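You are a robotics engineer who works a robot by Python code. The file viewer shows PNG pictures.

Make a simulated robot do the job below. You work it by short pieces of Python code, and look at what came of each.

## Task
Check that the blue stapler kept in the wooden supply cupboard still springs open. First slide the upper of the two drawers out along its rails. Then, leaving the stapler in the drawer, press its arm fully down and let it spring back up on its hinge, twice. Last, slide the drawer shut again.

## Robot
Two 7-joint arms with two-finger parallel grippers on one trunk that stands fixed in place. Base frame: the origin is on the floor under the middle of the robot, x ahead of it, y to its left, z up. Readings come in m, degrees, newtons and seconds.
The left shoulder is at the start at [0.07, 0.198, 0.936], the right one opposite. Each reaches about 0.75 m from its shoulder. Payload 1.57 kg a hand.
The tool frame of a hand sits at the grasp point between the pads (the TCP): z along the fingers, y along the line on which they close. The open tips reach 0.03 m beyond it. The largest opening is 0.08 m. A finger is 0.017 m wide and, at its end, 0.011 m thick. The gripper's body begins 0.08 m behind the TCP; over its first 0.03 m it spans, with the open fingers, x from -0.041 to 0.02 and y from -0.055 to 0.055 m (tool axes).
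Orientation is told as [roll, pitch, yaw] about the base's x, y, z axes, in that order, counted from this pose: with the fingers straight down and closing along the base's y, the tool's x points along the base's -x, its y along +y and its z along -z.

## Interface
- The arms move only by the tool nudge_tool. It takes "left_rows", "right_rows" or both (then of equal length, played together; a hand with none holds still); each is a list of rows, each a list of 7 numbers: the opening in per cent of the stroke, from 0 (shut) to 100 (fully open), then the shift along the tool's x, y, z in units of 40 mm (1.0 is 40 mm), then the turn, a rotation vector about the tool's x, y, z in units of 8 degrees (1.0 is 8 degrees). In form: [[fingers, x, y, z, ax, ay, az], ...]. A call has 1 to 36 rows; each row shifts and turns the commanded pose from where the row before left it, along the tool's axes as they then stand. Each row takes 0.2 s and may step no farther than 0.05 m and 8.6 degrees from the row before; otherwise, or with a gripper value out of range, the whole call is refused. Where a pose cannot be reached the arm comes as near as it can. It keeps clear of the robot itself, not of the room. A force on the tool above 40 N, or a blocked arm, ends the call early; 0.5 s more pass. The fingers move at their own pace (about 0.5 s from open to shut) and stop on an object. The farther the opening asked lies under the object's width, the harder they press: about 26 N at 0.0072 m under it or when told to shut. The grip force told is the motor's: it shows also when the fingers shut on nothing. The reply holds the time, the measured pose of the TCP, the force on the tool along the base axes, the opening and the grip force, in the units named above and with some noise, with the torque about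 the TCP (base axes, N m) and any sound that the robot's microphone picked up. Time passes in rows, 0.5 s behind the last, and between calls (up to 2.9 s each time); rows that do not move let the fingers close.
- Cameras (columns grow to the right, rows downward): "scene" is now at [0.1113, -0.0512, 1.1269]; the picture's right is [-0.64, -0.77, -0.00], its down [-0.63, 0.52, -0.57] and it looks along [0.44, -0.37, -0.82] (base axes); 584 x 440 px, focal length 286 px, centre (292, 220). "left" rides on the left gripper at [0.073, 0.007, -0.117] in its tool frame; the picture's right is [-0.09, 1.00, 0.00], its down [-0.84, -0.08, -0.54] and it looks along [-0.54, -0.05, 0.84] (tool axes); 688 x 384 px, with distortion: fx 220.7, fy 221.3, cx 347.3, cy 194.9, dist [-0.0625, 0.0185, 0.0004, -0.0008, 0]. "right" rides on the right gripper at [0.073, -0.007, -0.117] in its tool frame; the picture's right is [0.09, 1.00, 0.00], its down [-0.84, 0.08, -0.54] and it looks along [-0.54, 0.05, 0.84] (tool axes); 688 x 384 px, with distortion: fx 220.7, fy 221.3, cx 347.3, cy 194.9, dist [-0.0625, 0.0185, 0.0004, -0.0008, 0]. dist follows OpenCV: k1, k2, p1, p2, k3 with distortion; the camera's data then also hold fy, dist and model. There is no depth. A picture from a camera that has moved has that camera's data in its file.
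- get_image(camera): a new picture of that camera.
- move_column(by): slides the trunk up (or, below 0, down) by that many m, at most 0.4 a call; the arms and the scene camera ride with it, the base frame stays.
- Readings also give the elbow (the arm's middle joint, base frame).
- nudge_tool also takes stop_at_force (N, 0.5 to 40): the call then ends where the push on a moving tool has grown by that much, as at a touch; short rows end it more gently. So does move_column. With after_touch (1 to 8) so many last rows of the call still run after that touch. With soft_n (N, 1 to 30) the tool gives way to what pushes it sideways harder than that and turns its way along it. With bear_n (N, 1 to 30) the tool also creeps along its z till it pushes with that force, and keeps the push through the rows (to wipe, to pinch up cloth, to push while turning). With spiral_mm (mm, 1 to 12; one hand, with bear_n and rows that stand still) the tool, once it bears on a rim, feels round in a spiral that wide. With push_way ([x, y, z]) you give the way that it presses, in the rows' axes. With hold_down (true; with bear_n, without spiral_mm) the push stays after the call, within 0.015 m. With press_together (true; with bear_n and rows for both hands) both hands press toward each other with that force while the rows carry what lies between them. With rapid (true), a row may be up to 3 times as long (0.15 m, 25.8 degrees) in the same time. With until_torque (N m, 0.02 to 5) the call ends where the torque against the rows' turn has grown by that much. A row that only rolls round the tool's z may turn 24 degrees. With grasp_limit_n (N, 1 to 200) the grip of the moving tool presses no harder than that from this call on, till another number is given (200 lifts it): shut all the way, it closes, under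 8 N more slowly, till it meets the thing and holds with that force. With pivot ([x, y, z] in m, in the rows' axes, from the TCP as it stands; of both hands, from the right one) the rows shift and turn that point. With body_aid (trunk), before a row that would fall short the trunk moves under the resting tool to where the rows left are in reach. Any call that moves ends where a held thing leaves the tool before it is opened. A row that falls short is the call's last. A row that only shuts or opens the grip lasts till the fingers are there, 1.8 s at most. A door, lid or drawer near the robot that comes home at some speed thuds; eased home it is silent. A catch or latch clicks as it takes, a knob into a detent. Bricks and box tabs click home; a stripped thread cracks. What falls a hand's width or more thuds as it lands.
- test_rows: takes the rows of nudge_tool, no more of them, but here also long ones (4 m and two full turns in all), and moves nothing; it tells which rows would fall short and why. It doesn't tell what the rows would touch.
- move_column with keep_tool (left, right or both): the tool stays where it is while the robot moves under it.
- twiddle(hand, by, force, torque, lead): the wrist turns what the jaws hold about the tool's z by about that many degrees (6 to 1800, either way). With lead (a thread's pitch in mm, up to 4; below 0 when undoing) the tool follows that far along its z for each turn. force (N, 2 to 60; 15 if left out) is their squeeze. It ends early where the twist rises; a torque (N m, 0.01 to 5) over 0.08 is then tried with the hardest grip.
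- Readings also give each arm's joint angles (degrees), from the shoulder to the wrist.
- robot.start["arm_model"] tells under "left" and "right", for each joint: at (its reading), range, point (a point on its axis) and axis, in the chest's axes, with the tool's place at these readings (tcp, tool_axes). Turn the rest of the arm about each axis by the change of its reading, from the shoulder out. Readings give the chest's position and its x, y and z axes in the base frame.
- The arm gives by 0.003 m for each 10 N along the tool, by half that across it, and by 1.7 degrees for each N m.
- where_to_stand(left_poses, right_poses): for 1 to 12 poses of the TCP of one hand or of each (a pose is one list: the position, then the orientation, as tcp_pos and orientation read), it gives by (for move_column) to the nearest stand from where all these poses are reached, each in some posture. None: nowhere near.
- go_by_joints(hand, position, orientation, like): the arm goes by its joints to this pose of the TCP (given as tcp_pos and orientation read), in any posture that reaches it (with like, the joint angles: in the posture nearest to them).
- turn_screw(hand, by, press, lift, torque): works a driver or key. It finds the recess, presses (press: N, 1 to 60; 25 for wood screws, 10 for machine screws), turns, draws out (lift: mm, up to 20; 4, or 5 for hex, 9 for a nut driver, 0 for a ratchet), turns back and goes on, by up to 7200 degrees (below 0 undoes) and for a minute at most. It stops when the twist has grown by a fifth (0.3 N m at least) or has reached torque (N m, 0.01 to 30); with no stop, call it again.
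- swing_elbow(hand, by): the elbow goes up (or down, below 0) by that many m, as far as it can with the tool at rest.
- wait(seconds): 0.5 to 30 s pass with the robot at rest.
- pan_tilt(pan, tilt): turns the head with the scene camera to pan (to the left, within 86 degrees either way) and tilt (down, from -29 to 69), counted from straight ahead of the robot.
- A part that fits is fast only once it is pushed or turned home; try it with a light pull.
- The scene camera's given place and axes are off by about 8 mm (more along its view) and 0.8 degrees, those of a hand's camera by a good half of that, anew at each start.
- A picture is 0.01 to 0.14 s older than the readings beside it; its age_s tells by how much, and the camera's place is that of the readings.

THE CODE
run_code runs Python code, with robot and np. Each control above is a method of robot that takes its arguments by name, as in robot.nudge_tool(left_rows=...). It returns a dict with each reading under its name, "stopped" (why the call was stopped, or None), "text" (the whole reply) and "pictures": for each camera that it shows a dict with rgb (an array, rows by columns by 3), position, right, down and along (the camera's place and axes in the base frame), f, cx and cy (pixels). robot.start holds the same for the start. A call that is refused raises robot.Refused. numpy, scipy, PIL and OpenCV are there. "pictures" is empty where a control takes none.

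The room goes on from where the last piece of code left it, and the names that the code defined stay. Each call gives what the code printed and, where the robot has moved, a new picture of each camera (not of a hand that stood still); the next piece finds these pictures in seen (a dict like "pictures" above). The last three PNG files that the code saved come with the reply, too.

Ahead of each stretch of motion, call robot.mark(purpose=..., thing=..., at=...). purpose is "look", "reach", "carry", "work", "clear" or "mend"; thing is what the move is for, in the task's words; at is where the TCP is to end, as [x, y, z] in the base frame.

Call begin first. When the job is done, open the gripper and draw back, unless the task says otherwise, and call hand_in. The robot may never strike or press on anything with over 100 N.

Request:
begin()

```text
The code runs in /workdir/runs/start0.
clock: 0.0
left_tcp_pos: [0.2669, -0.0449, 0.5683]
left_orientation: [0.1, 0.2, -0.1]
left_ft_force: [0.2, 0.2, 0.3]
left_torque: [-0.02, 0.0, 0.02]
left_opening: 0.0801
left_finger_force: 0.0
left_joint angles: [20.6, 11.5, -75.3, 117.6, 24.4, -110.2, 83.2]
left_elbow: [0.1651, 0.2193, 0.7065]
right_tcp_pos: [0.2653, -0.2853, 0.5698]
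right_orientation: [0.1, 0.2, 0.1]
right_ft_force: [-0.4, -0.5, -0.4]
right_torque: [-0.02, -0.02, -0.03]
right_opening: 0.08
right_finger_force: 0.1
right_joint angles: [-52.3, 69.2, 10.9, 143.8, 46.8, -77.3, 47.0]
right_elbow: [0.0216, -0.4364, 0.8625]
trunk travel left (down, up): [-0.509, 0.431]
chest position: [0.0017, -0.0014, 0.9353]
chest axes: [[1.0, 0.0002, -0.0011], [-0.0002, 1.0, 0.0012], [0.0011, -0.0012, 1.0]]
head pan, tilt: [-39.8, 55.0]
at 0 s; pictures: scene, right, left
```

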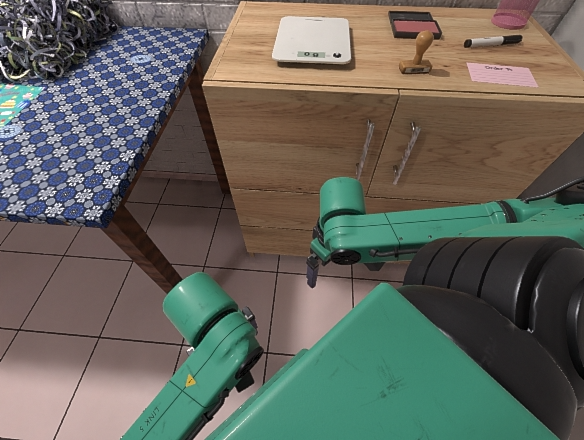

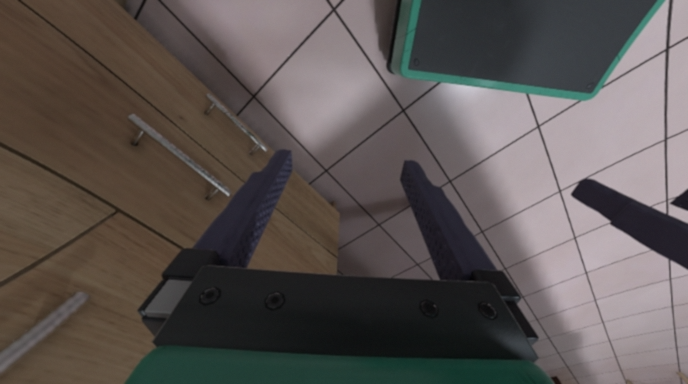

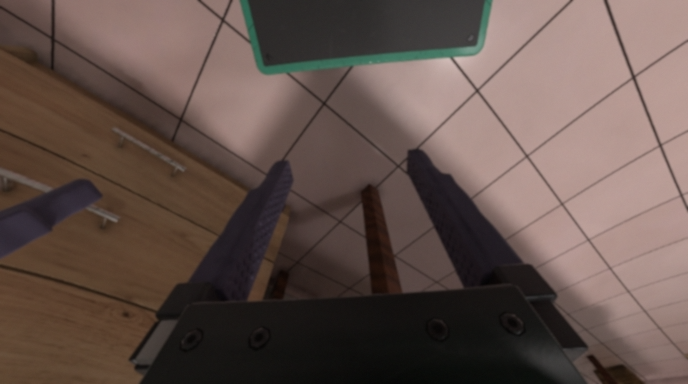

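```python
import cv2, json
from PIL import Image
S=robot.start
print(S.keys())
for k,p in S['pictures'].items():
    print(k,{a:(b if a!='rgb' else b.shape) for a,b in p.items()})
print(S['arm_model'])
def save(p,name,sc=2,box=None):
    im=p['rgb'] if isinstance(p,dict) else p
    if box: im=im[box[1]:box[3],box[0]:box[2]]
    im=cv2.resize(np.ascontiguousarray(im).astype(np.uint8),None,fx=sc,fy=sc,interpolation=cv2.INTER_CUBIC)
    Image.fromarray(im).save(name)
P0=S['pictures']
save(P0['scene'],'s.png',2.5);save(P0['right'],'r.png',2);save(P0['left'],'l.png',2)
```

```text
dict_keys(['stopped', 'text', 'clock', 'left_tcp_pos', 'left_orientation', 'left_ft_force', 'left_torque', 'left_opening', 'left_finger_force', 'left_joint angles', 'left_elbow', 'right_tcp_pos', 'right_orientation', 'right_ft_force', 'right_torque', 'right_opening', 'right_finger_force', 'right_joint angles', 'right_elbow', 'trunk travel left (down, up)', 'chest position', 'chest axes', 'head pan, tilt', 'pictures', 'arm_model'])
scene {'position': array([ 0.1113, -0.0512,  1.1269]), 'right': array([-6.393e-01, -7.689e-01, -2.000e-04]), 'down': array([-0.6305,  0.5244, -0.5722]), 'along': array([ 0.4401, -0.3657, -0.8201]), 'f': 285.6, 'cx': 292.0, 'cy': 220.0, 'age_s': 0.019, 'rgb': (440, 584, 3)}
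right {'position': array([ 0.1912, -0.2917,  0.6872]), 'right': array([-0.0955,  0.9955,  0.0012]), 'down': array([0.8364, 0.0797, 0.5423]), 'along': array([ 0.5398,  0.0527, -0.8402]), 'f': 220.7, 'cx': 347.3, 'cy': 194.9, 'fy': 221.3, 'dist': array([-0.0625,  0.0185,  0.0004, -0.0008,  0.    ]), 'model': 'radial', 'age_s': 0.042, 'rgb': (384, 688, 3)}
left {'position': array([ 0.1937, -0.0386,  0.6853]), 'right': array([0.0919, 0.9957, 0.0022]), 'down': array([ 0.8384, -0.0786,  0.5394]), 'along': array([ 0.5373, -0.0477, -0.8421]), 'f': 220.7, 'cx': 347.3, 'cy': 194.9, 'fy': 221.3, 'dist': array([-0.0625,  0.0185,  0.0004, -0.0008,  0.    ]), 'model': 'radial', 'age_s': 0.039, 'rgb': (384, 688, 3)}
{'left': {'at': [20.61, 11.49, -75.26, 117.6, 24.43, -110.2, 83.23], 'range': [[-66.0, 170.0], [-23.0, 147.0], [-147.0, 147.0], [2.0, 144.0], [-164.0, 164.0], [-115.0, 115.0], [-172.0, 172.0]], 'point': [[0.0689, 0.1346, 0.0002], [0.0689, 0.1995, 0.0001], [0.0949, 0.2143, -0.0686], [0.1639, 0.2227, -0.2315], [0.1865, 0.1303, -0.2236], [0.265, -0.0436, -0.1566], [0.265, -0.0436, -0.2116]], 'axis': [[0.0, -1.0, 0.0012], [0.9356, 0.0004, 0.3531], [-0.346, -0.1982, 0.917], [-0.8869, -0.2497, -0.3886], [-0.1109, 0.9318, -0.3457], [-0.993, -0.1184, -0.0005], [-0.0006, 0.0003, 1.0]], 'slides': [False, False, False, False, False, False, False], 'tcp': [0.2651, -0.0436, -0.3666], 'tool_axes': [[-1.0, -0.0006, -0.0006], [-0.0006, 1.0, -0.0003], [0.0006, -0.0003, -1.0]]}, 'right': {'at': [-52.31, 69.21, 10.91, 143.78, 46.79, -77.28, 46.99], 'range': [[-66.0, 170.0], [-23.0, 147.0], [-147.0, 147.0], [2.0, 144.0], [-164.0, 164.0], [-115.0, 115.0], [-172.0, 172.0]], 'point': [[0.0689, -0.1324, 0.0005], [0.0689, -0.1972, 0.0006], [0.0479, -0.2673, -0.0156], [0.0194, -0.4328, -0.072], [0.0921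, -0.3845, -0.1106], [0.2629, -0.2851, -0.1532], [0.263, -0.2851, -0.2082]], 'axis': [[0.0, -1.0, 0.0012], [-0.6123, 0.0009, 0.7906], [-0.2806, -0.9352, -0.2162], [0.6099, -0.3476, 0.7122], [0.6643, 0.7142, -0.2203], [0.7325, -0.6808, 0.0018], [0.0013, -0.0013, -1.0]], 'slides': [False, False, False, False, False, False, False], 'tcp': [0.2632, -0.2853, -0.3632], 'tool_axes': [[-1.0, -0.0018, -0.0013], [-0.0018, 1.0, -0.0013], [0.0013, -0.0013, -1.0]]}}
at 0 s; pictures: s.png, r.png, l.png
```

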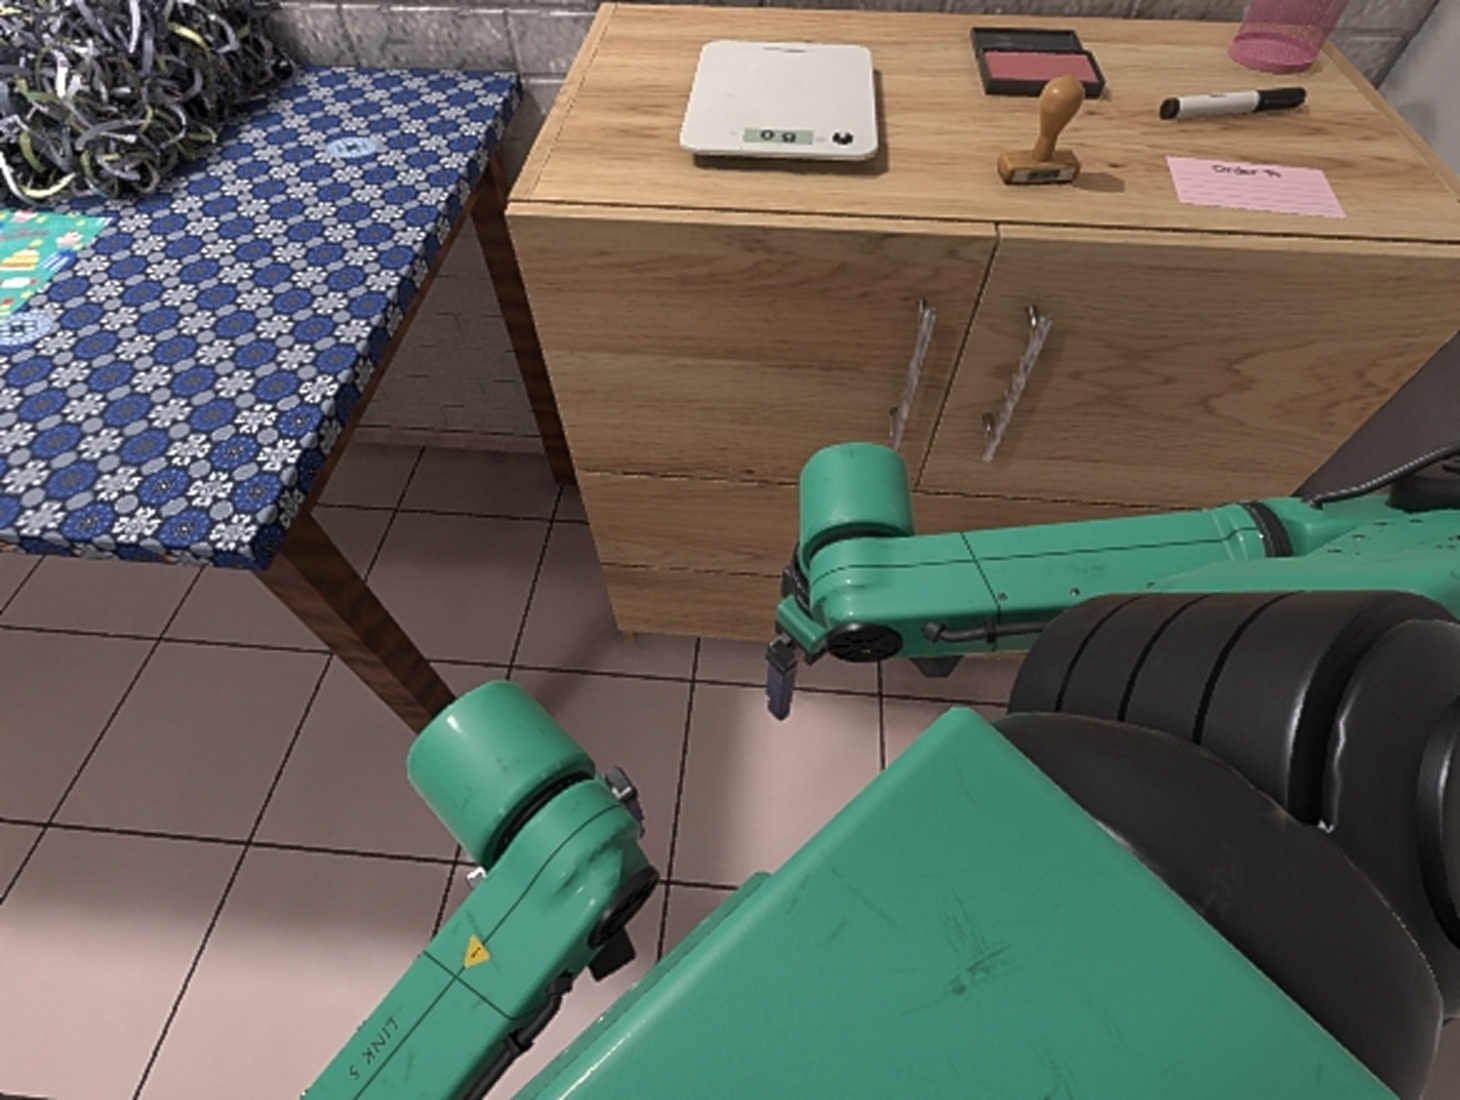

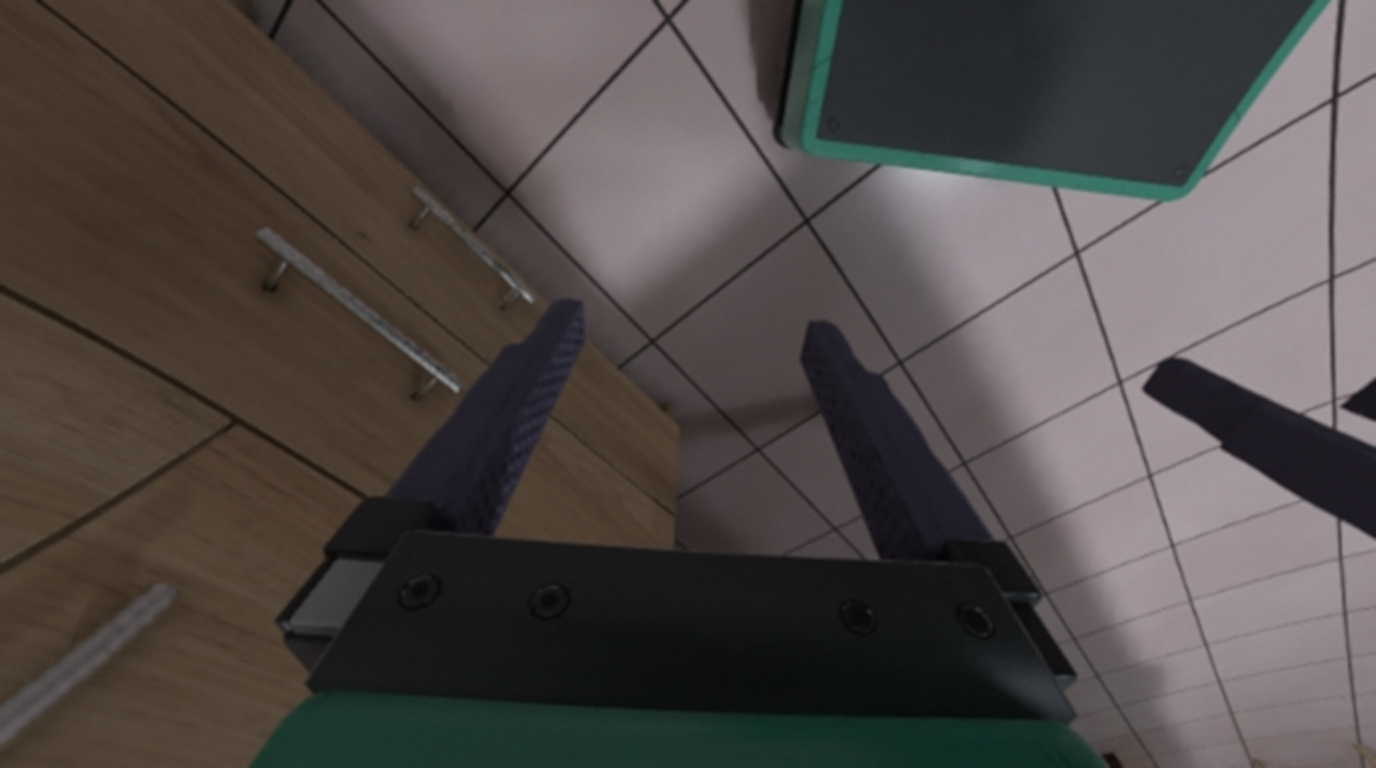

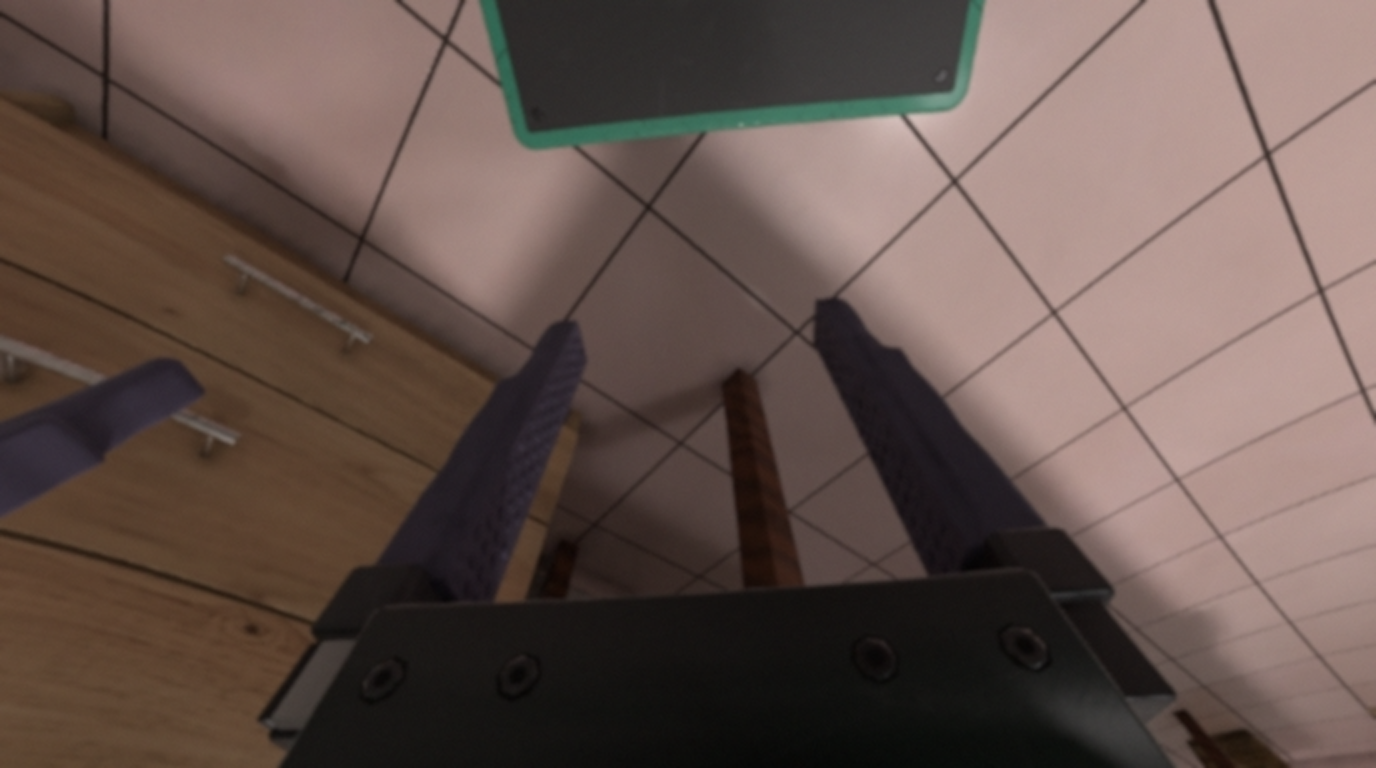

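```python
def zoom(p,name,box,sc=5,gain=1.0,step=20):
    im=p['rgb'] if isinstance(p,dict) else p
    im=im[box[1]:box[3],box[0]:box[2]].astype(float)*gain
    im=cv2.resize(np.clip(im,0,255).astype(np.uint8),None,fx=sc,fy=sc,interpolation=cv2.INTER_CUBIC)
    for x in range((box[0]//step+1)*step,box[2],step):
        X=int((x-box[0]+.5)*sc); cv2.line(im,(X,0),(X,8),(255,255,0),1); cv2.putText(im,str(x),(X-12,20),0,0.4,(255,255,0),1)
    for y in range((box[1]//step+1)*step,box[3],step):
        Y=int((y-box[1]+.5)*sc); cv2.line(im,(0,Y),(8,Y),(255,255,0),1); cv2.putText(im,str(y),(10,Y+4),0,0.4,(255,255,0),1)
    Image.fromarray(im).save(name)
zoom(P0['right'],'r.png',(60,70,300,310),5,1.6)
zoom(P0['left'],'l.png',(0,100,240,330),5,1.6)
zoom(P0['scene'],'s.png',(190,60,450,280),5,1.2)
```

```text
at 0 s; pictures: r.png, l.png, s.png
```

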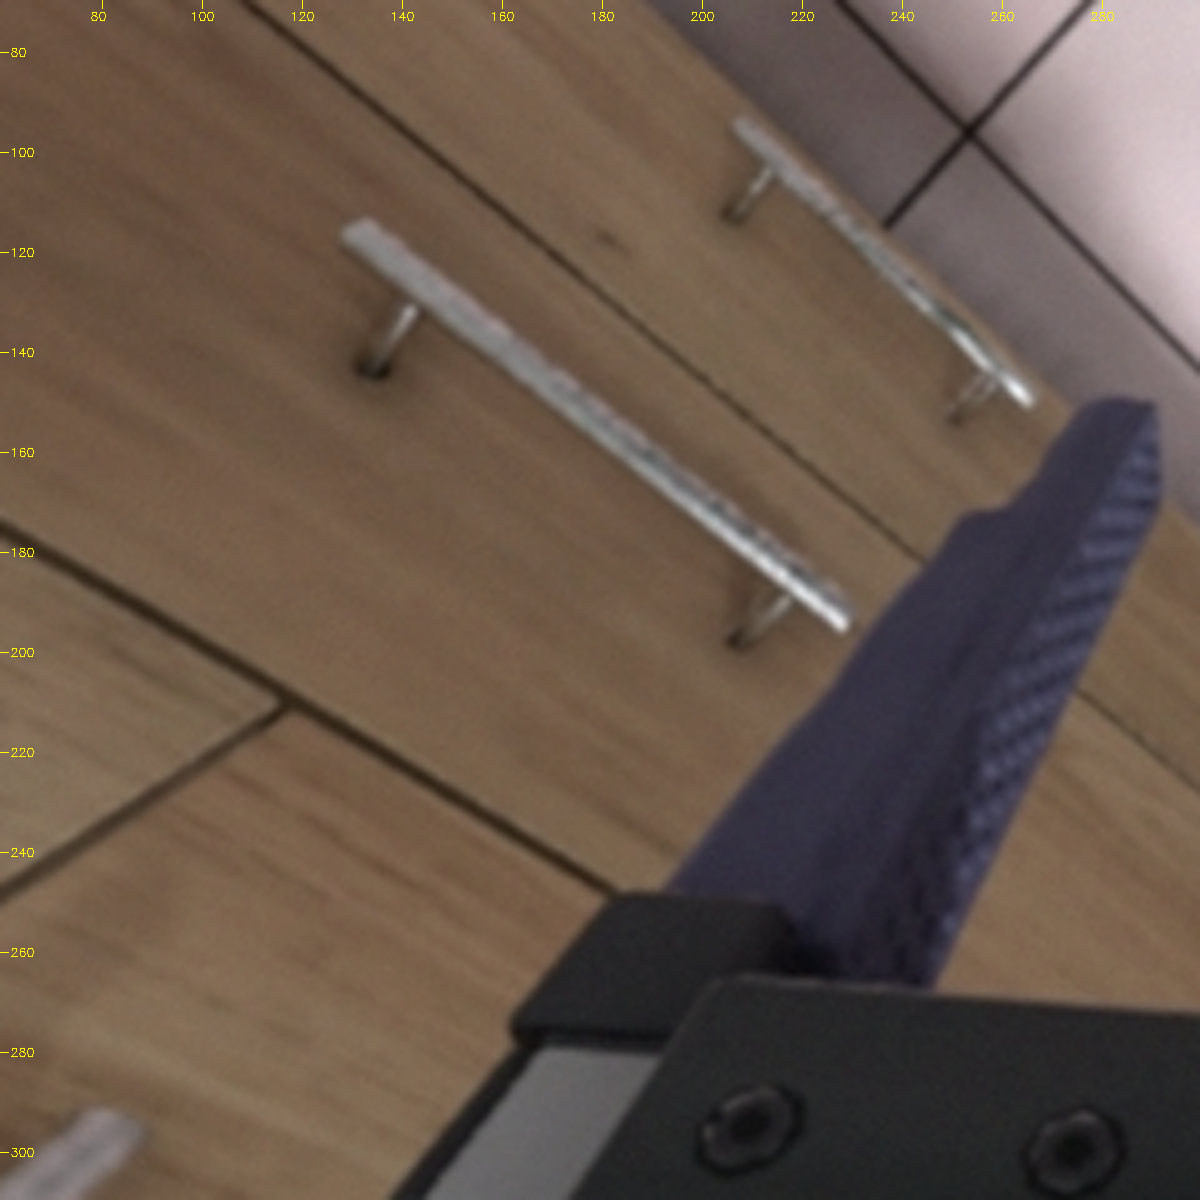

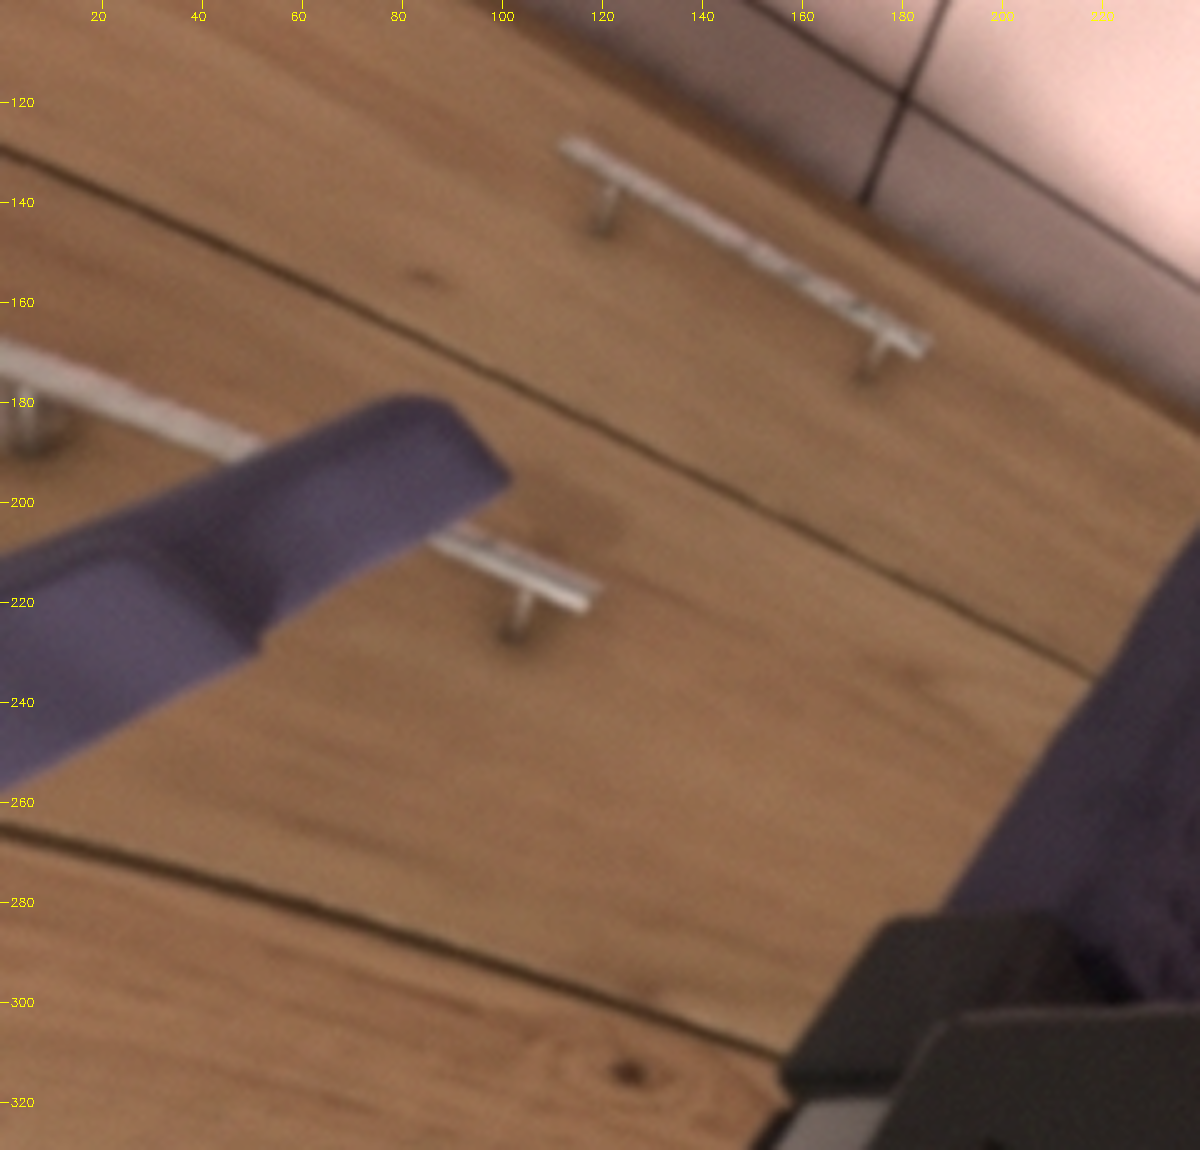

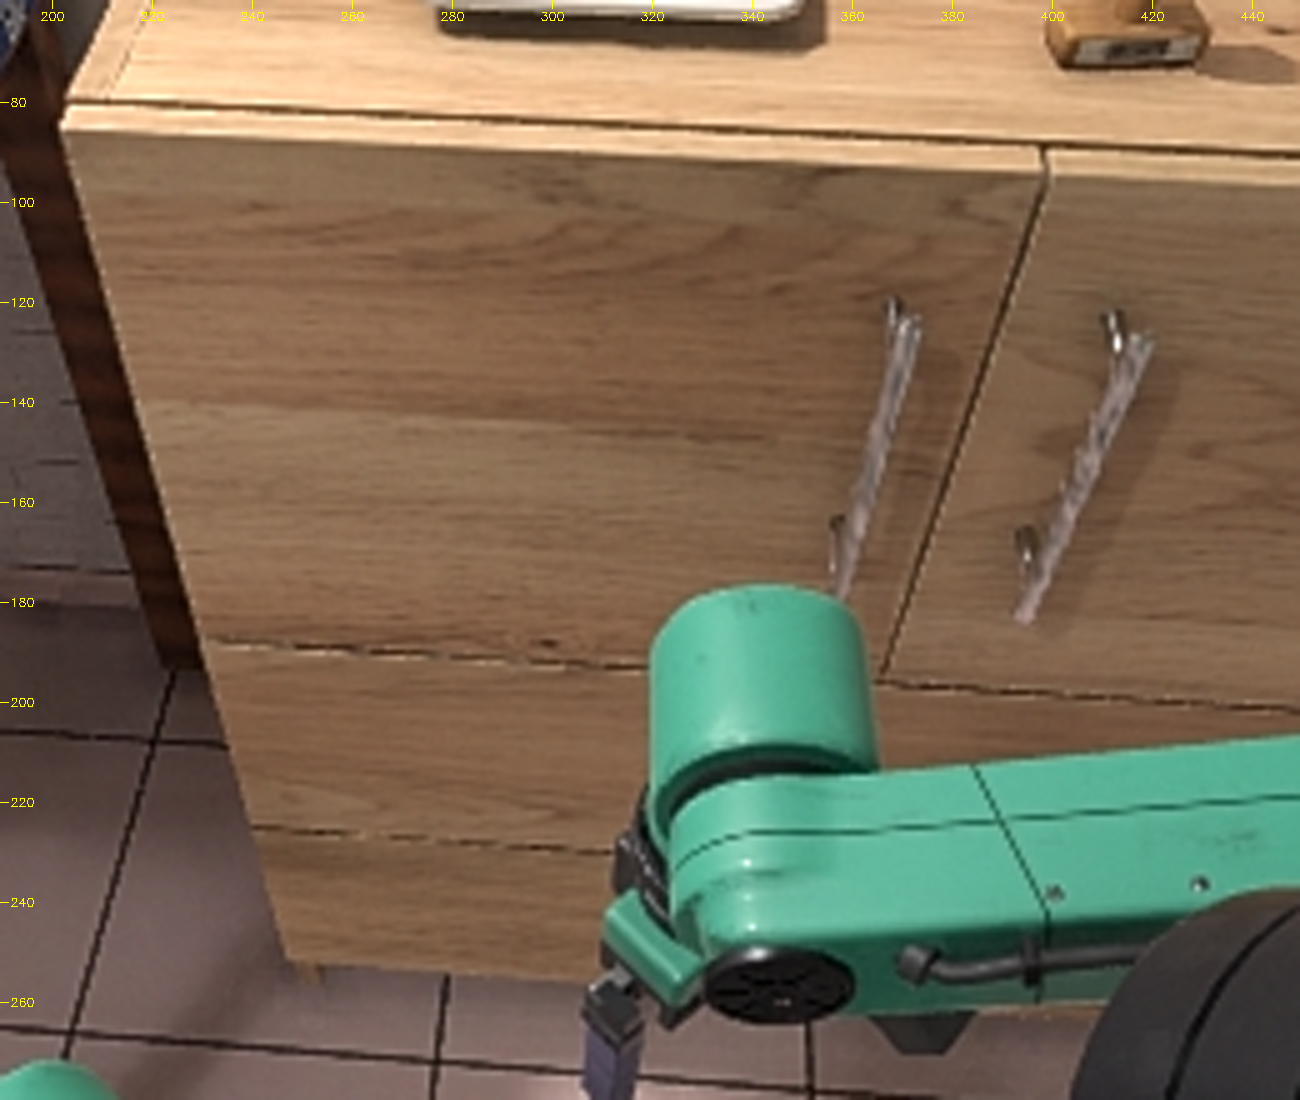

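```python
np.set_printoptions(precision=4,suppress=True,linewidth=150)
from scipy.spatial.transform import Rotation as Rot
def ray(p,u,v):
    if 'dist' in p and p['dist'] is not None:
        K=np.array([[p['f'],0,p['cx']],[0,p['fy'],p['cy']],[0,0,1.]])
        x,y=cv2.undistortPointsIter(np.array([[[u,v]]],float),K,np.array(p['dist'],float),None,None,(cv2.TERM_CRITERIA_COUNT|cv2.TERM_CRITERIA_EPS,100,1e-9))[0,0]
    else: x,y=(u-p['cx'])/p['f'],(v-p['cy'])/p['f']
    d=np.array(p['along'])+x*np.array(p['right'])+y*np.array(p['down'])
    return np.array(p['position']),d/np.linalg.norm(d)
def proj(p,X):
    d=np.array(X,float)-p['position']; x=d@p['right']/(d@p['along']); y=d@p['down']/(d@p['along'])
    if 'dist' in p and p['dist'] is not None:
        k1,k2,p1,p2,k3=p['dist']; r2=x*x+y*y; s=1+k1*r2+k2*r2*r2+k3*r2**3
        x,y=x*s+2*p1*x*y+p2*(r2+2*x*x), y*s+p1*(r2+2*y*y)+2*p2*x*y
        return np.array([p['cx']+p['f']*x,p['cy']+p['fy']*y])
    return np.array([p['cx']+p['f']*x,p['cy']+p['f']*y])
def tri(*obs):
    A=np.zeros((3,3));b=np.zeros(3);R=[]
    for p,u,v in obs:
        o,d=ray(p,u,v);M=np.eye(3)-np.outer(d,d);A+=M;b+=M@o;R.append((o,M))
    X=np.linalg.solve(A,b)
    return X,[round(float(np.linalg.norm(M@(X-o))),4) for o,M in R]
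def onplane(p,u,v,n,c):
    o,d=ray(p,u,v); n=np.array(n,float); return o+d*(c-n@o)/(n@d)
R_,L_,S_=P0['right'],P0['left'],P0['scene']
print('low A',tri((R_,207.5,94),(L_,112.5,128)))
print('low B',tri((R_,265.5,150),(L_,184.5,169.5)))
print('low postA',tri((R_,206,112),(L_,119.5,145)))
print('low postB',tri((R_,251,152.5),(L_,172.5,174.5)))
print('up B',tri((R_,229,194),(L_,118,219.5)))
print('up postB',tri((R_,207,197.5),(L_,102,226.5)))
print('up postA',tri((R_,134,143),(L_,5,188)))
print('knot',tri((R_,181,117),(L_,84.5,155)))
print('junction',tri((R_,117.5,210),(S_,366,195.5)))
print('knot2',tri((L_,125.5,314),(S_,298.5,188)))
print('floor x',tri((R_,253.5,96),(L_,180.5,119)))
print('door handle',tri((R_,85,294),(S_,357,181)))
```

```text
low A (array([ 0.2758, -0.564 ,  0.2163]), [0.0047, 0.0047])
low B (array([ 0.3931, -0.4622,  0.2029]), [0.0034, 0.0034])
low postA (array([ 0.3135, -0.577 ,  0.2134]), [0.0037, 0.0037])
low postB (array([ 0.4001, -0.4947,  0.2089]), [0.0029, 0.0029])
up B (array([ 0.3919, -0.4596,  0.3974]), [0.0012, 0.0012])
up postB (array([ 0.4018, -0.4961,  0.3995]), [0.0003, 0.0003])
up postA (array([ 0.3127, -0.5706,  0.4068]), [0.0022, 0.0022])
knot (array([ 0.3084, -0.5844,  0.2823]), [0.003, 0.003])
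junction (array([ 0.395 , -0.5842,  0.4564]), [0.0031, 0.0031])
knot2 (array([ 0.5097, -0.4185,  0.5057]), [0.0098, 0.0098])
floor x (array([ 0.3039, -0.5387,  0.0386]), [0.0058, 0.0058])
door handle (array([ 0.3931, -0.5092,  0.575 ]), [0.0027, 0.0027])
at 0 s; pictures: none, as the robot has not moved
```

```python
from scipy.optimize import least_squares, minimize
from scipy import ndimage as ndi
def refine_cross(p,u,v,s=1.8):
    g=p['rgb'].astype(float).mean(2)
    bg=ndi.median_filter(g,13)
    d=ndi.gaussian_filter((g-bg)/(bg+5),s)
    f=lambda q: ndi.map_coordinates(d,[[q[1]],[q[0]]],order=3)[0]
    best=min([(f((u+a,v+b)),u+a,v+b) for a in np.arange(-2,2.1,.25) for b in np.arange(-2,2.1,.25)])
    return best[1],best[2]
def refine_all(p,pts,s=1.8):
    g=p['rgb'].astype(float).mean(2); bg=ndi.median_filter(g,13)
    d=ndi.spline_filter(ndi.gaussian_filter((g-bg)/(bg+5),s))
    a,b=np.meshgrid(np.arange(-2,2.01,.1),np.arange(-2,2.01,.1));out=[]
    for u,v in pts:
        f=ndi.map_coordinates(d,[v+b.ravel(),u+a.ravel()],prefilter=False);i=f.argmin();out.append((u+a.ravel()[i],v+b.ravel()[i]))
    return out
cr={'right':[((x+.5)/2-.5,(y+.5)/2-.5) for x,y in [(668,20),(508,192),(808,220),(653,342),(760,450),(1078,253),(900,363),(1120,382),(965,465),(1150,462),(1335,97),(1332,278)]],
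'left':[((x+.5)/2-.5,(y+.5)/2-.5) for x,y in [(106,75),(445,37),(362,238),(650,207),(956,181),(1056,312),(1126,408),(1267,155),(1322,291),(798,333),(682,443),(1178,480),(1222,537)]],
'scene':[((x+.5)/2.5-.5,(y+.5)/2.5-.5) for x,y in [(397,510),(551,517),(511,666),(694,680),(881,696),(164,637),(50,825),(252,843),(667,882),(455,862)]]}
for k in cr:
    cr[k]=refine_all(P0[k],cr[k])
    for u,v in cr[k]:
        X=onplane(P0[k],u,v,[0,0,1],0)
        a=np.radians(43)
        print(k,round(u,1),round(v,1),X[:2],np.array([X[0]*np.cos(a)+X[1]*np.sin(a),-X[0]*np.sin(a)+X[1]*np.cos(a)]))
```

```text
right 333.6 9.0 [ 0.0948 -0.3339] [-0.1584 -0.3089]
right 253.4 96.0 [ 0.3168 -0.5546] [-0.1466 -0.6217]
right 403.0 110.2 [ 0.3159 -0.1109] [ 0.1554 -0.2966]
right 325.8 170.4 [ 0.5393 -0.3322] [ 0.1679 -0.6107]
right 378.2 224.4 [ 0.7622 -0.1097] [ 0.4827 -0.6001]
right 538.0 126.0 [0.3137 0.3353] [0.4581 0.0313]
right 449.6 180.8 [0.5377 0.1137] [ 0.4708 -0.2835]
right 559.6 190.6 [0.5357 0.5616] [0.7748 0.0453]
right 481.8 231.0 [0.7601 0.3398] [ 0.7876 -0.2699]
right 572.8 231.0 [0.7253 0.7558] [1.0459 0.0581]
right 667.6 47.0 [0.0869 0.5549] [0.442  0.3466]
right 665.4 138.8 [0.3115 0.7843] [0.7627 0.3612]
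left 52.6 39.2 [ 0.0802 -0.7969] [-0.4848 -0.6376]
left 222.4 19.6 [ 0.0807 -0.3421] [-0.1742 -0.3052]
left 180.2 119.2 [ 0.3049 -0.5685] [-0.1647 -0.6237]
left 323.8 103.2 [ 0.3067 -0.1169] [ 0.1446 -0.2947]
left 476.8 90.4 [0.3076 0.3308] [0.4506 0.0322]
left 526.6 155.8 [0.53   0.5508] [0.7632 0.0414]
left 561.6 203.6 [0.7508 0.7693] [1.0738 0.0506]
left 633.2 77.0 [0.3085 0.7757] [0.7546 0.3569]
left 660.0 144.8 [0.5295 0.9926] [1.0642 0.3648]
left 397.4 165.6 [0.529  0.1037] [ 0.4577 -0.2849]
left 339.6 221.4 [ 0.7527 -0.1197] [ 0.4688 -0.6009]
left 588.2 239.6 [0.9701 0.9858] [1.3818 0.0594]
left 609.6 267.8 [1.1863 1.1995] [1.6857 0.0682]
scene 157.9 203.8 [ 1.2217 -0.1004] [ 0.825  -0.9067]
scene 220.4 207.8 [ 0.9998 -0.3279] [ 0.5076 -0.9217]
scene 204.0 266.2 [ 0.772  -0.1055] [ 0.4927 -0.6037]
scene 276.7 272.1 [ 0.5493 -0.3302] [ 0.1766 -0.6161]
scene 351.4 277.7 [ 0.3278 -0.5566] [-0.1399 -0.6306]
scene 63.8 255.2 [1.2164 0.3453] [ 1.1251 -0.577 ]
scene 18.3 329.6 [0.9903 0.5693] [ 1.1125 -0.259 ]
scene 98.9 336.8 [0.7683 0.3429] [ 0.7958 -0.2732]
scene 267.6 352.4 [ 0.3215 -0.1103] [ 0.1599 -0.2999]
scene 181.4 344.5 [0.5463 0.1181] [ 0.4801 -0.2862]
at 0 s; pictures: none, as the robot has not moved
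```

```python
def adj(p,c):
    # c: 3 rot (rad, camera axes), 3 shift (camera axes)
    M=np.array([p['right'],p['down'],p['along']]).T
    U,_,Vt=np.linalg.svd(M);M=U@Vt
    M2=M@Rot.from_rotvec(c[:3]).as_matrix()
    q=dict(p);q['right'],q['down'],q['along']=M2.T;q['position']=np.array(p['position'])+M@c[3:6];return q
obsF=[]
for k in cr:
    for u,v in cr[k]:
        if k=='right' and abs(u-572.8)<1: continue
        X=onplane(P0[k],u,v,[0,0,1],0)[:2]-[0.315,-0.112]
        a=np.radians(45);ij=np.round(np.array([X[0]*np.cos(a)+X[1]*np.sin(a),-X[0]*np.sin(a)+X[1]*np.cos(a)])/0.315)
        obsF.append((k,u,v,ij))
names=['right','left','scene']
def unpack(x):
    cams={k:adj(P0[k],x[6*i:6*i+6]) for i,k in enumerate(names)}
    return cams
def res(x):
    cams=unpack(x);r=[]
    for i,k in enumerate(names):
        s=1 if k=='scene' else .55
        r+=list(x[6*i:6*i+3]/np.radians(.5*s))+list(x[6*i+3:6*i+6]/(np.array([.004,.004,.007])*s))
    gx,gy,ga,gs=x[18:22]
    for k,u,v,ij in obsF:
        X=[gx+gs*(ij[0]*np.cos(ga)-ij[1]*np.sin(ga)),gy+gs*(ij[0]*np.sin(ga)+ij[1]*np.cos(ga)),0]
        r+=list((proj(cams[k],X)-[u,v])/.5)
    cx,cy,th,zu,zl,hl,hp,so,zj,W,ztop,zm=x[22:34]
    t=np.array([np.cos(th),np.sin(th),0]);n=np.array([-np.sin(th),np.cos(th),0])
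    C=lambda a,b,z: np.array([cx,cy,z])+a*t+b*n
    for k,u,v,X in [('right',207.5,94,C(-hl,so,zl)),('left',112.5,128,C(-hl,so,zl)),('right',265.5,150,C(hl,so,zl)),('left',184.5,169.5,C(hl,so,zl)),
      ('right',206,112,C(-hp,0,zl)),('left',119.5,145,C(-hp,0,zl)),('right',251,152.5,C(hp,0,zl)),('left',172.5,174.5,C(hp,0,zl)),
      ('right',229,194,C(hl,so,zu)),('left',118,219.5,C(hl,so,zu)),('right',130.5,115,C(-hl,so,zu)),
      ('right',207,197.5,C(hp,0,zu)),('left',102,226.5,C(hp,0,zu)),('right',134,143,C(-hp,0,zu)),('left',5,188,C(-hp,0,zu)),
      ('right',117.5,210,C(0,0,zj)),('scene',366,195.5,C(0,0,zj)),('scene',398.5,94,C(0,0,ztop)),('scene',202,85.5,C(W,0,ztop)),('scene',229.5,187,C(W,0,zj)),('scene',239.5,224.5,C(W,0,zm)),
      ('right',181,117,C(x[34],0,x[35])),('left',84.5,155,C(x[34],0,x[35])),('left',125.5,314,C(x[36],0,x[37])),('scene',298.5,188,C(x[36],0,x[37]))]:
        r+=list((proj(cams[k],X)-[u,v])/.8)
    return np.array(r)
x0=np.r_[np.zeros(18),.315,-.112,np.radians(45),.315, .36,-.53,np.radians(42),.4,.2,.08,.06,.03,.49,.39,.85,.29,-.06,.28,.19,.5]
sol=least_squares(res,x0,loss='soft_l1');x=sol.x
print(np.round(sol.fun,1));print(np.degrees(x[:18].reshape(3,6)[:,:3]),x[:18].reshape(3,6)[:,3:]);print(x[18:22],np.degrees(x[20]));print(x[22:],np.degrees(x[24]))
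cov=np.linalg.inv(sol.jac.T@sol.jac);print(np.sqrt(np.diag(cov))[22:])
CAL={k:x[6*i:6*i+6].copy() for i,k in enumerate(names)}
```

```text
[ 0.6 -1.   0.1 -0.   1.  -1.1 -1.7  1.5 -0.2  0.2 -0.1  1.  -0.2  0.3  0.7  2.3  0.9  0.2 -0.3 -0.4 -0.1  0.4  0.1 -0.4  0.1 -0.3  0.8 -0.4  0.2
 -0.2 -0.  -0.2 -0.1  0.  -0.4 -0.   0.1  2.4  0.1 -0.1 -0.  -0.8 -0.5  0.3  0.4  0.5 -0.5 -0.1 -0.4 -0.2 -0.1  0.1 -0.   0.  -0.3 -0.3 -0.1  0.3
  1.1  0.4  0.7 -0.2  0.1 -0.1  0.4  0.1  0.4 -0.   0.1  0.3 -0.2  0.1  0.2 -0.5  0.4 -0.2 -0.9  0.4  0.2  0.  -0.1  0.2 -1.4 -0.4  0.5 -0.1 -0.6
 -0.2  0.8  0.1  1.  -0.3  0.1 -0.1 -0.1  0.6  0.1  0.2 -0.7  0.4 -0.1  0.4  0.4 -0.4 -0.1  0.  -0.5  0.9  0.3  0.  -0.  -0.8 -0.3 -0.4  0.1  0.
 -0.1  0.1 -0.5  0.6  0.5  0.9 -0.2 -0.5  0.  -0.2  0.3 -0.1  0.6  0.2 -0.4 -0.3  0.2  0.2  0.5  0.1]
[[ 0.1713 -0.2812  0.0358]
 [-0.4746  0.4167 -0.0521]
 [-0.1099  0.1496  0.3281]] [[-0.      0.0023 -0.0043]
 [ 0.0005 -0.0002  0.004 ]
 [ 0.0091  0.0035  0.0013]]
[ 0.3144 -0.1131  0.7875  0.3161] 45.12139787310966
[ 0.3714 -0.559   0.782   0.3819  0.1805  0.0844  0.064   0.037   0.4851  0.3994  0.7997  0.2855 -0.0735  0.2547  0.1935  0.5003] 44.80451749680447
[0.003  0.0033 0.0066 0.0026 0.0032 0.0008 0.0007 0.0012 0.0028 0.003  0.004  0.0066 0.0015 0.0034 0.0017 0.0028]
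at 0 s; pictures: none, as the robot has not moved
```

```python
th=np.radians(45.0)
T=np.array([np.cos(th),np.sin(th),0]);N=np.array([-np.sin(th),np.cos(th),0]);Z=np.array([0,0,1.])
C0=np.array([x[22],x[23],0])
def C(a,b,z): return C0+a*T+b*N+z*Z
def toC(X): d=np.array(X)-C0; return np.array([d@T,d@N,d[2]])
cams=unpack(x)
for nm,u,v,z in [('back left top',241,2,.8),('back right top',531,14,.8),('table corner',104,214,.75),('table far',208,29,.75)]:
    X=onplane(cams['scene'],u,v,Z,z);print(nm,X,toC(X))
print('base corner',tri((cams['right'],416,62),(cams['left'],267.5,57)),tri((cams['right'],590.5,85.5),(cams['left'],470,37.5)))
print('origin',toC([0,0,0]),'L tcp',toC(S['left_tcp_pos']),'R tcp',toC(S['right_tcp_pos']),'R sh',toC([.07,-.198,.936]),'L sh',toC([.07,.198,.936]))
R0=np.diag([-1.,1,-1])
def o2R(o): return Rot.from_euler('xyz',o,degrees=True).as_matrix()@R0
def R2o(R): return Rot.from_matrix(R@R0.T).as_euler('xyz',degrees=True)
def Rgrasp(tilt):
    a=np.radians(tilt);z=-N*np.cos(a)-Z*np.sin(a);xx=-T;return np.array([xx,np.cross(z,xx),z]).T
for tilt in (15,25,35,45,55):
    R=Rgrasp(tilt)
    for out in (.2,.25,.3):
        ps=[list(map(float,np.r_[C(0,.036+d,.382)-R[:,2]*.012,R2o(R)])) for d in np.linspace(0,out,4)]
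        r=robot.where_to_stand(right_poses=ps);print(tilt,out,r['text'])
```

```text
back left top [ 0.9704 -0.5897  0.8   ] [ 0.4018 -0.4453  0.8   ]
back right top [ 0.3806 -1.1517  0.8   ] [-0.4126 -0.4256  0.8   ]
table corner [0.5082 0.0013 0.75  ] [0.493  0.2994 0.75  ]
table far [ 0.9945 -0.4788  0.75  ] [ 0.4973 -0.384   0.75  ]
base corner (array([ 0.1873, -0.171 ,  0.245 ]), [0.0, 0.0]) (array([0.1872, 0.1717, 0.2448]), [0.0, 0.0])
origin [0.1327 0.6579 0.    ] L tcp [0.2896 0.4374 0.5683] R tcp [0.1185 0.2685 0.5698] R sh [0.0422 0.4684 0.936 ] L sh [0.3222 0.7484 0.936 ]
15 0.2 by: -0.2
15 0.25 by: -0.2
15 0.3 by: -0.2
25 0.2 by: -0.1
25 0.25 by: -0.1
25 0.3 by: -0.1
35 0.2 by: -0.1
35 0.25 by: -0.1
35 0.3 by: -0.1
45 0.2 by: -0.1
45 0.25 by: -0.1
45 0.3 by: -0.1
55 0.2 by: -0.1
55 0.25 by: -0.1
55 0.3 by: -0.1
at 0 s; pictures: scene
```

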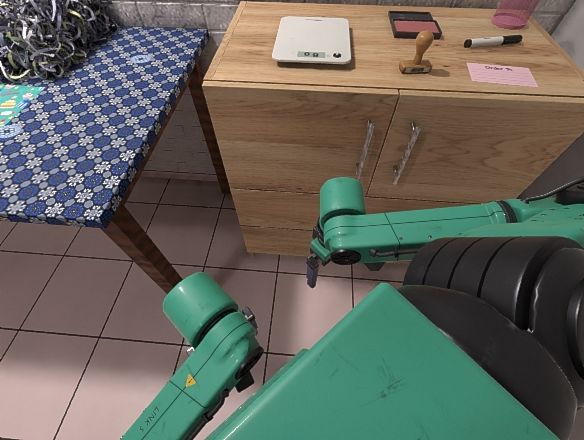

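```python
from scipy.spatial.transform import Slerp
last=S
def pose(h,r=None):
    r=r or last
    return np.array(r[h+'_tcp_pos'],float),o2R(r[h+'_orientation'])
def rows_from(poses,p,R):
    rows=[]
    for q,Q,g in poses:
        d=R.T@(q-p)/.04; w=np.degrees(Rot.from_matrix(R.T@Q).as_rotvec())/8
        rows.append([float(g)]+[float(a) for a in np.r_[d,w]]);p,R=q,Q
    return rows
def ease(n,a=.25,b=.25):
    s=(np.arange(n*20)+.5)/(n*20);v=np.minimum(1,np.minimum(s/a if a else 1,(1-s)/b if b else 1))*np.ones_like(s);c=np.cumsum(v);return (c/c[-1])[19::20]
def seg(p,R,g,q,Q,g2,n,a=.25,b=.25,ctrl=None):
    sl=Slerp([0,1],Rot.from_matrix([R,Q]));out=[]
    for s in ease(n,a,b):
        s=min(s,1.)
        pts=[np.array(p)]+[np.array(c) for c in (ctrl or [])]+[np.array(q)]
        while len(pts)>1: pts=[(1-s)*u+s*v for u,v in zip(pts[:-1],pts[1:])]
        out.append((pts[0],sl(s).as_matrix(),g+(g2-g)*s))
    return out
def show(r):
    global last
    last=r;print(r['text'])
p,R=pose('right')
for dz in (.12,.17,.22):
  for tilt in (25,35,45):
    Q=Rgrasp(tilt);G=C(0,.036,.382+dz)-Q[:,2]*.012
    pre=G-Q[:,2]*.07
    ps=seg(p,R,100,pre,Q,50,12)+seg(pre,Q,50,G,Q,50,3)+seg(G,Q,0,G+N*.33,Q,0,11,0,0)
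    r=robot.test_rows(right_rows=rows_from(ps,p,R));print(dz,tilt,r['text'])
print(r.keys())
```

```text
0.12 25 every row is in reach
0.12 35 every row is in reach
0.12 45 every row is in reach
0.17 25 every row is in reach
0.17 35 right hand would fall short: row 22, 23, 24, 25, 26 (row 22: the arm would meet the robot's body; short by 0.019 m and 0.0 degrees; another posture of the arm reaches the last pose; with body_aid the robot looks for a place from which the rows are in reach)
0.17 45 right hand would fall short: row 22, 23, 24, 25, 26 (row 22: the arm would meet the robot's body; short by 0.011 m and 0.0 degrees; another posture of the arm reaches the last pose; with body_aid the robot looks for a place from which the rows are in reach)
0.22 25 right hand would fall short: row 21, 22, 23, 24, 25, 26 (row 21: the arm would meet the robot's body; short by 0.018 m and 0.0 degrees; another posture of the arm reaches the last pose; with body_aid the robot looks for a place from which the rows are in reach)
0.22 35 right hand would fall short: row 21, 22, 23, 24, 25, 26 (row 21: the arm would meet the robot's body; short by 0.015 m and 0.0 degrees; another posture of the arm reaches the last pose; with body_aid the robot looks for a place from which the rows are in reach)
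0.22 45 right hand would fall short: row 21, 22, 23, 24, 25, 26 (row 21: joint 1, 4 at its end (1 is at the shoulder); short by 0.011 m and 0.0 degrees; another posture of the arm reaches the last pose; with body_aid the robot looks for a place from which the rows are in reach)
dict_keys(['stopped', 'text', 'right hand would fall short', 'pictures'])
at 0 s; pictures: scene
```

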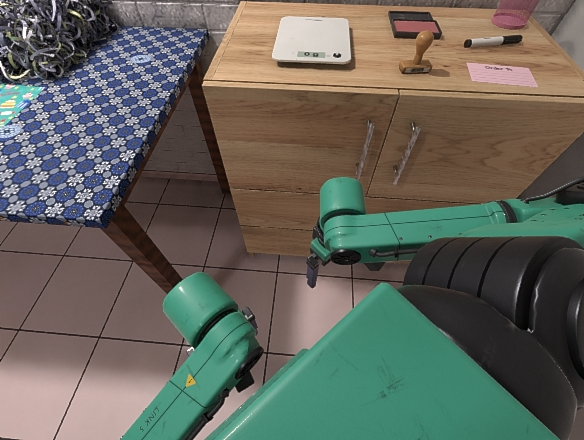

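```python
Q=Rgrasp(35);BAR=C(0,.036,.382);G=BAR-Q[:,2]*.012;pre=G-Q[:,2]*.06
robot.mark(purpose='reach',thing='upper drawer handle',at=[float(a) for a in G])
show(robot.move_column(by=-0.12))
p,R=pose('right')
ps=seg(p,R,100,pre,Q,45,12)
rows=rows_from(ps,p,R)
r=robot.test_rows(right_rows=rows_from(ps+seg(pre,Q,45,G,Q,45,3)+seg(G,Q,0,G+N*.33,Q,0,11,0,0),p,R));print(r['text'])
r=robot.test_rows(right_rows=rows);print(r['text'],toC(pre))
if 'every row' in r['text']:
    show(robot.nudge_tool(right_rows=rows))
```

```text
clock: 2.0
left_tcp_pos: [0.2659, -0.0441, 0.4489]
left_orientation: [0.2, 0.3, 0.0]
left_ft_force: [0.0, -0.2, -0.3]
left_torque: [-0.01, 0.02, -0.02]
left_opening: 0.0801
left_finger_force: 0.0
left_joint angles: [20.7, 11.4, -75.2, 117.6, 24.6, -110.4, 83.3]
left_elbow: [0.1617, 0.221, 0.582]
right_tcp_pos: [0.2656, -0.2866, 0.4516]
right_orientation: [0.1, 0.2, 0.1]
right_ft_force: [-0.4, -0.2, 0.0]
right_torque: [-0.03, -0.03, 0.01]
right_opening: 0.08
right_finger_force: 0.1
right_joint angles: [-52.2, 69.1, 11.0, 143.9, 47.0, -77.6, 46.9]
right_elbow: [0.0199, -0.4356, 0.7425]
trunk travel left (down, up): [-0.389, 0.551]
chest position: [0.0016, -0.0008, 0.815]
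chest axes: [[1.0, 0.0, -0.0011], [0.0, 1.0, 0.0011], [0.0011, -0.0011, 1.0]]
head pan, tilt: [-39.8, 55.0]
every row is in reach
every row is in reach [0.     0.095  0.4233]
clock: 5.5
left_tcp_pos: [0.2657, -0.0441, 0.4484]
left_orientation: [0.2, 0.2, -0.1]
left_ft_force: [-0.4, 0.1, 0.0]
left_torque: [0.01, 0.03, 0.0]
left_opening: 0.0801
left_finger_force: 0.1
left_joint angles: [20.7, 11.5, -75.3, 117.5, 24.5, -110.2, 83.2]
left_elbow: [0.1682, 0.2244, 0.5861]
right_tcp_pos: [0.3021, -0.4913, 0.4242]
right_orientation: [-55.1, -0.3, 44.8]
right_ft_force: [-0.2, 0.2, -0.6]
right_torque: [-0.01, -0.01, 0.02]
right_opening: 0.036
right_finger_force: 0.0
right_joint angles: [-55.9, 40.0, 9.4, 107.4, -39.3, -40.3, 17.9]
right_elbow: [-0.0697, -0.3612, 0.6903]
right joints allow a turn about the tool's z of: [150.0, -210.0]
trunk travel left (down, up): [-0.389, 0.551]
chest position: [0.0008, -0.0011, 0.816]
chest axes: [[1.0, 0.0, -0.0007], [0.0, 1.0, 0.0013], [0.0007, -0.0013, 1.0]]
head pan, tilt: [-39.8, 55.0]
at 6 s; pictures: scene, right, left
```

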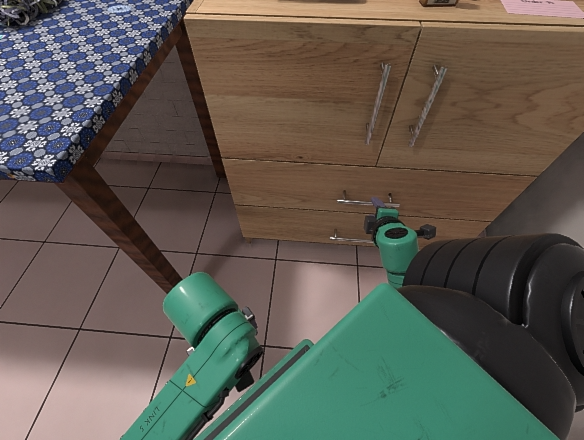

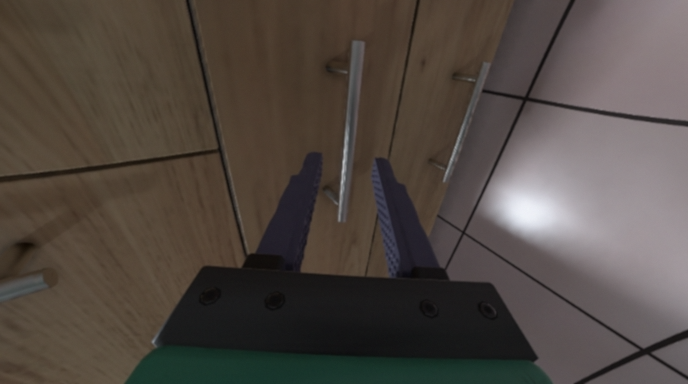

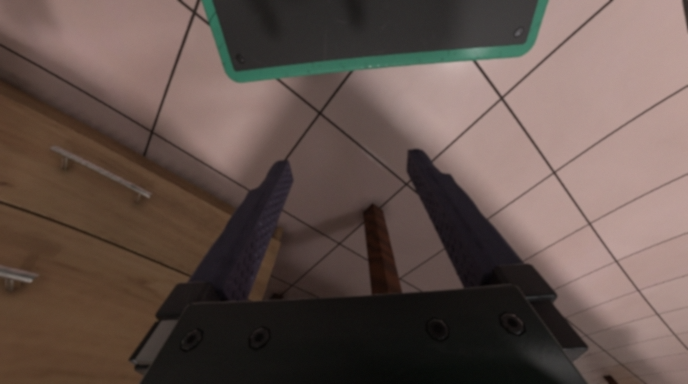

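```python
P1=dict(seen)
def cal(P): return {k:adj(P[k],CAL[k]) for k in P}
c1=cal(P1)
for k in c1:
    print(k,[proj(c1[k],C(*a)).round(1) for a in [(-.0844,.037,.382),(.0844,.037,.382),(-.064,0,.382),(.064,0,.382),(0,0,.485)]])
zoom(P1['right'],'r.png',(200,20,520,250),4,1.5)
zoom(P1['scene'],'s.png',(310,150,450,260),8,1.2)
```

```text
scene [array([398.4, 204.5]), array([336.9, 200.5]), array([389.5, 193.7]), array([344.1, 190.9]), array([375.3, 166. ])]
right [array([358.1,  41.9]), array([342.4, 220.5]), array([331. ,  68.1]), array([326.4, 189.8]), array([219. , 153.1])]
left [array([-369.9,  219.6]), array([ 32.9, 276.9]), array([-247.7,  252.3]), array([  9.4, 285. ]), array([-765.4,  511.9])]
at 6 s; pictures: r.png, s.png
```

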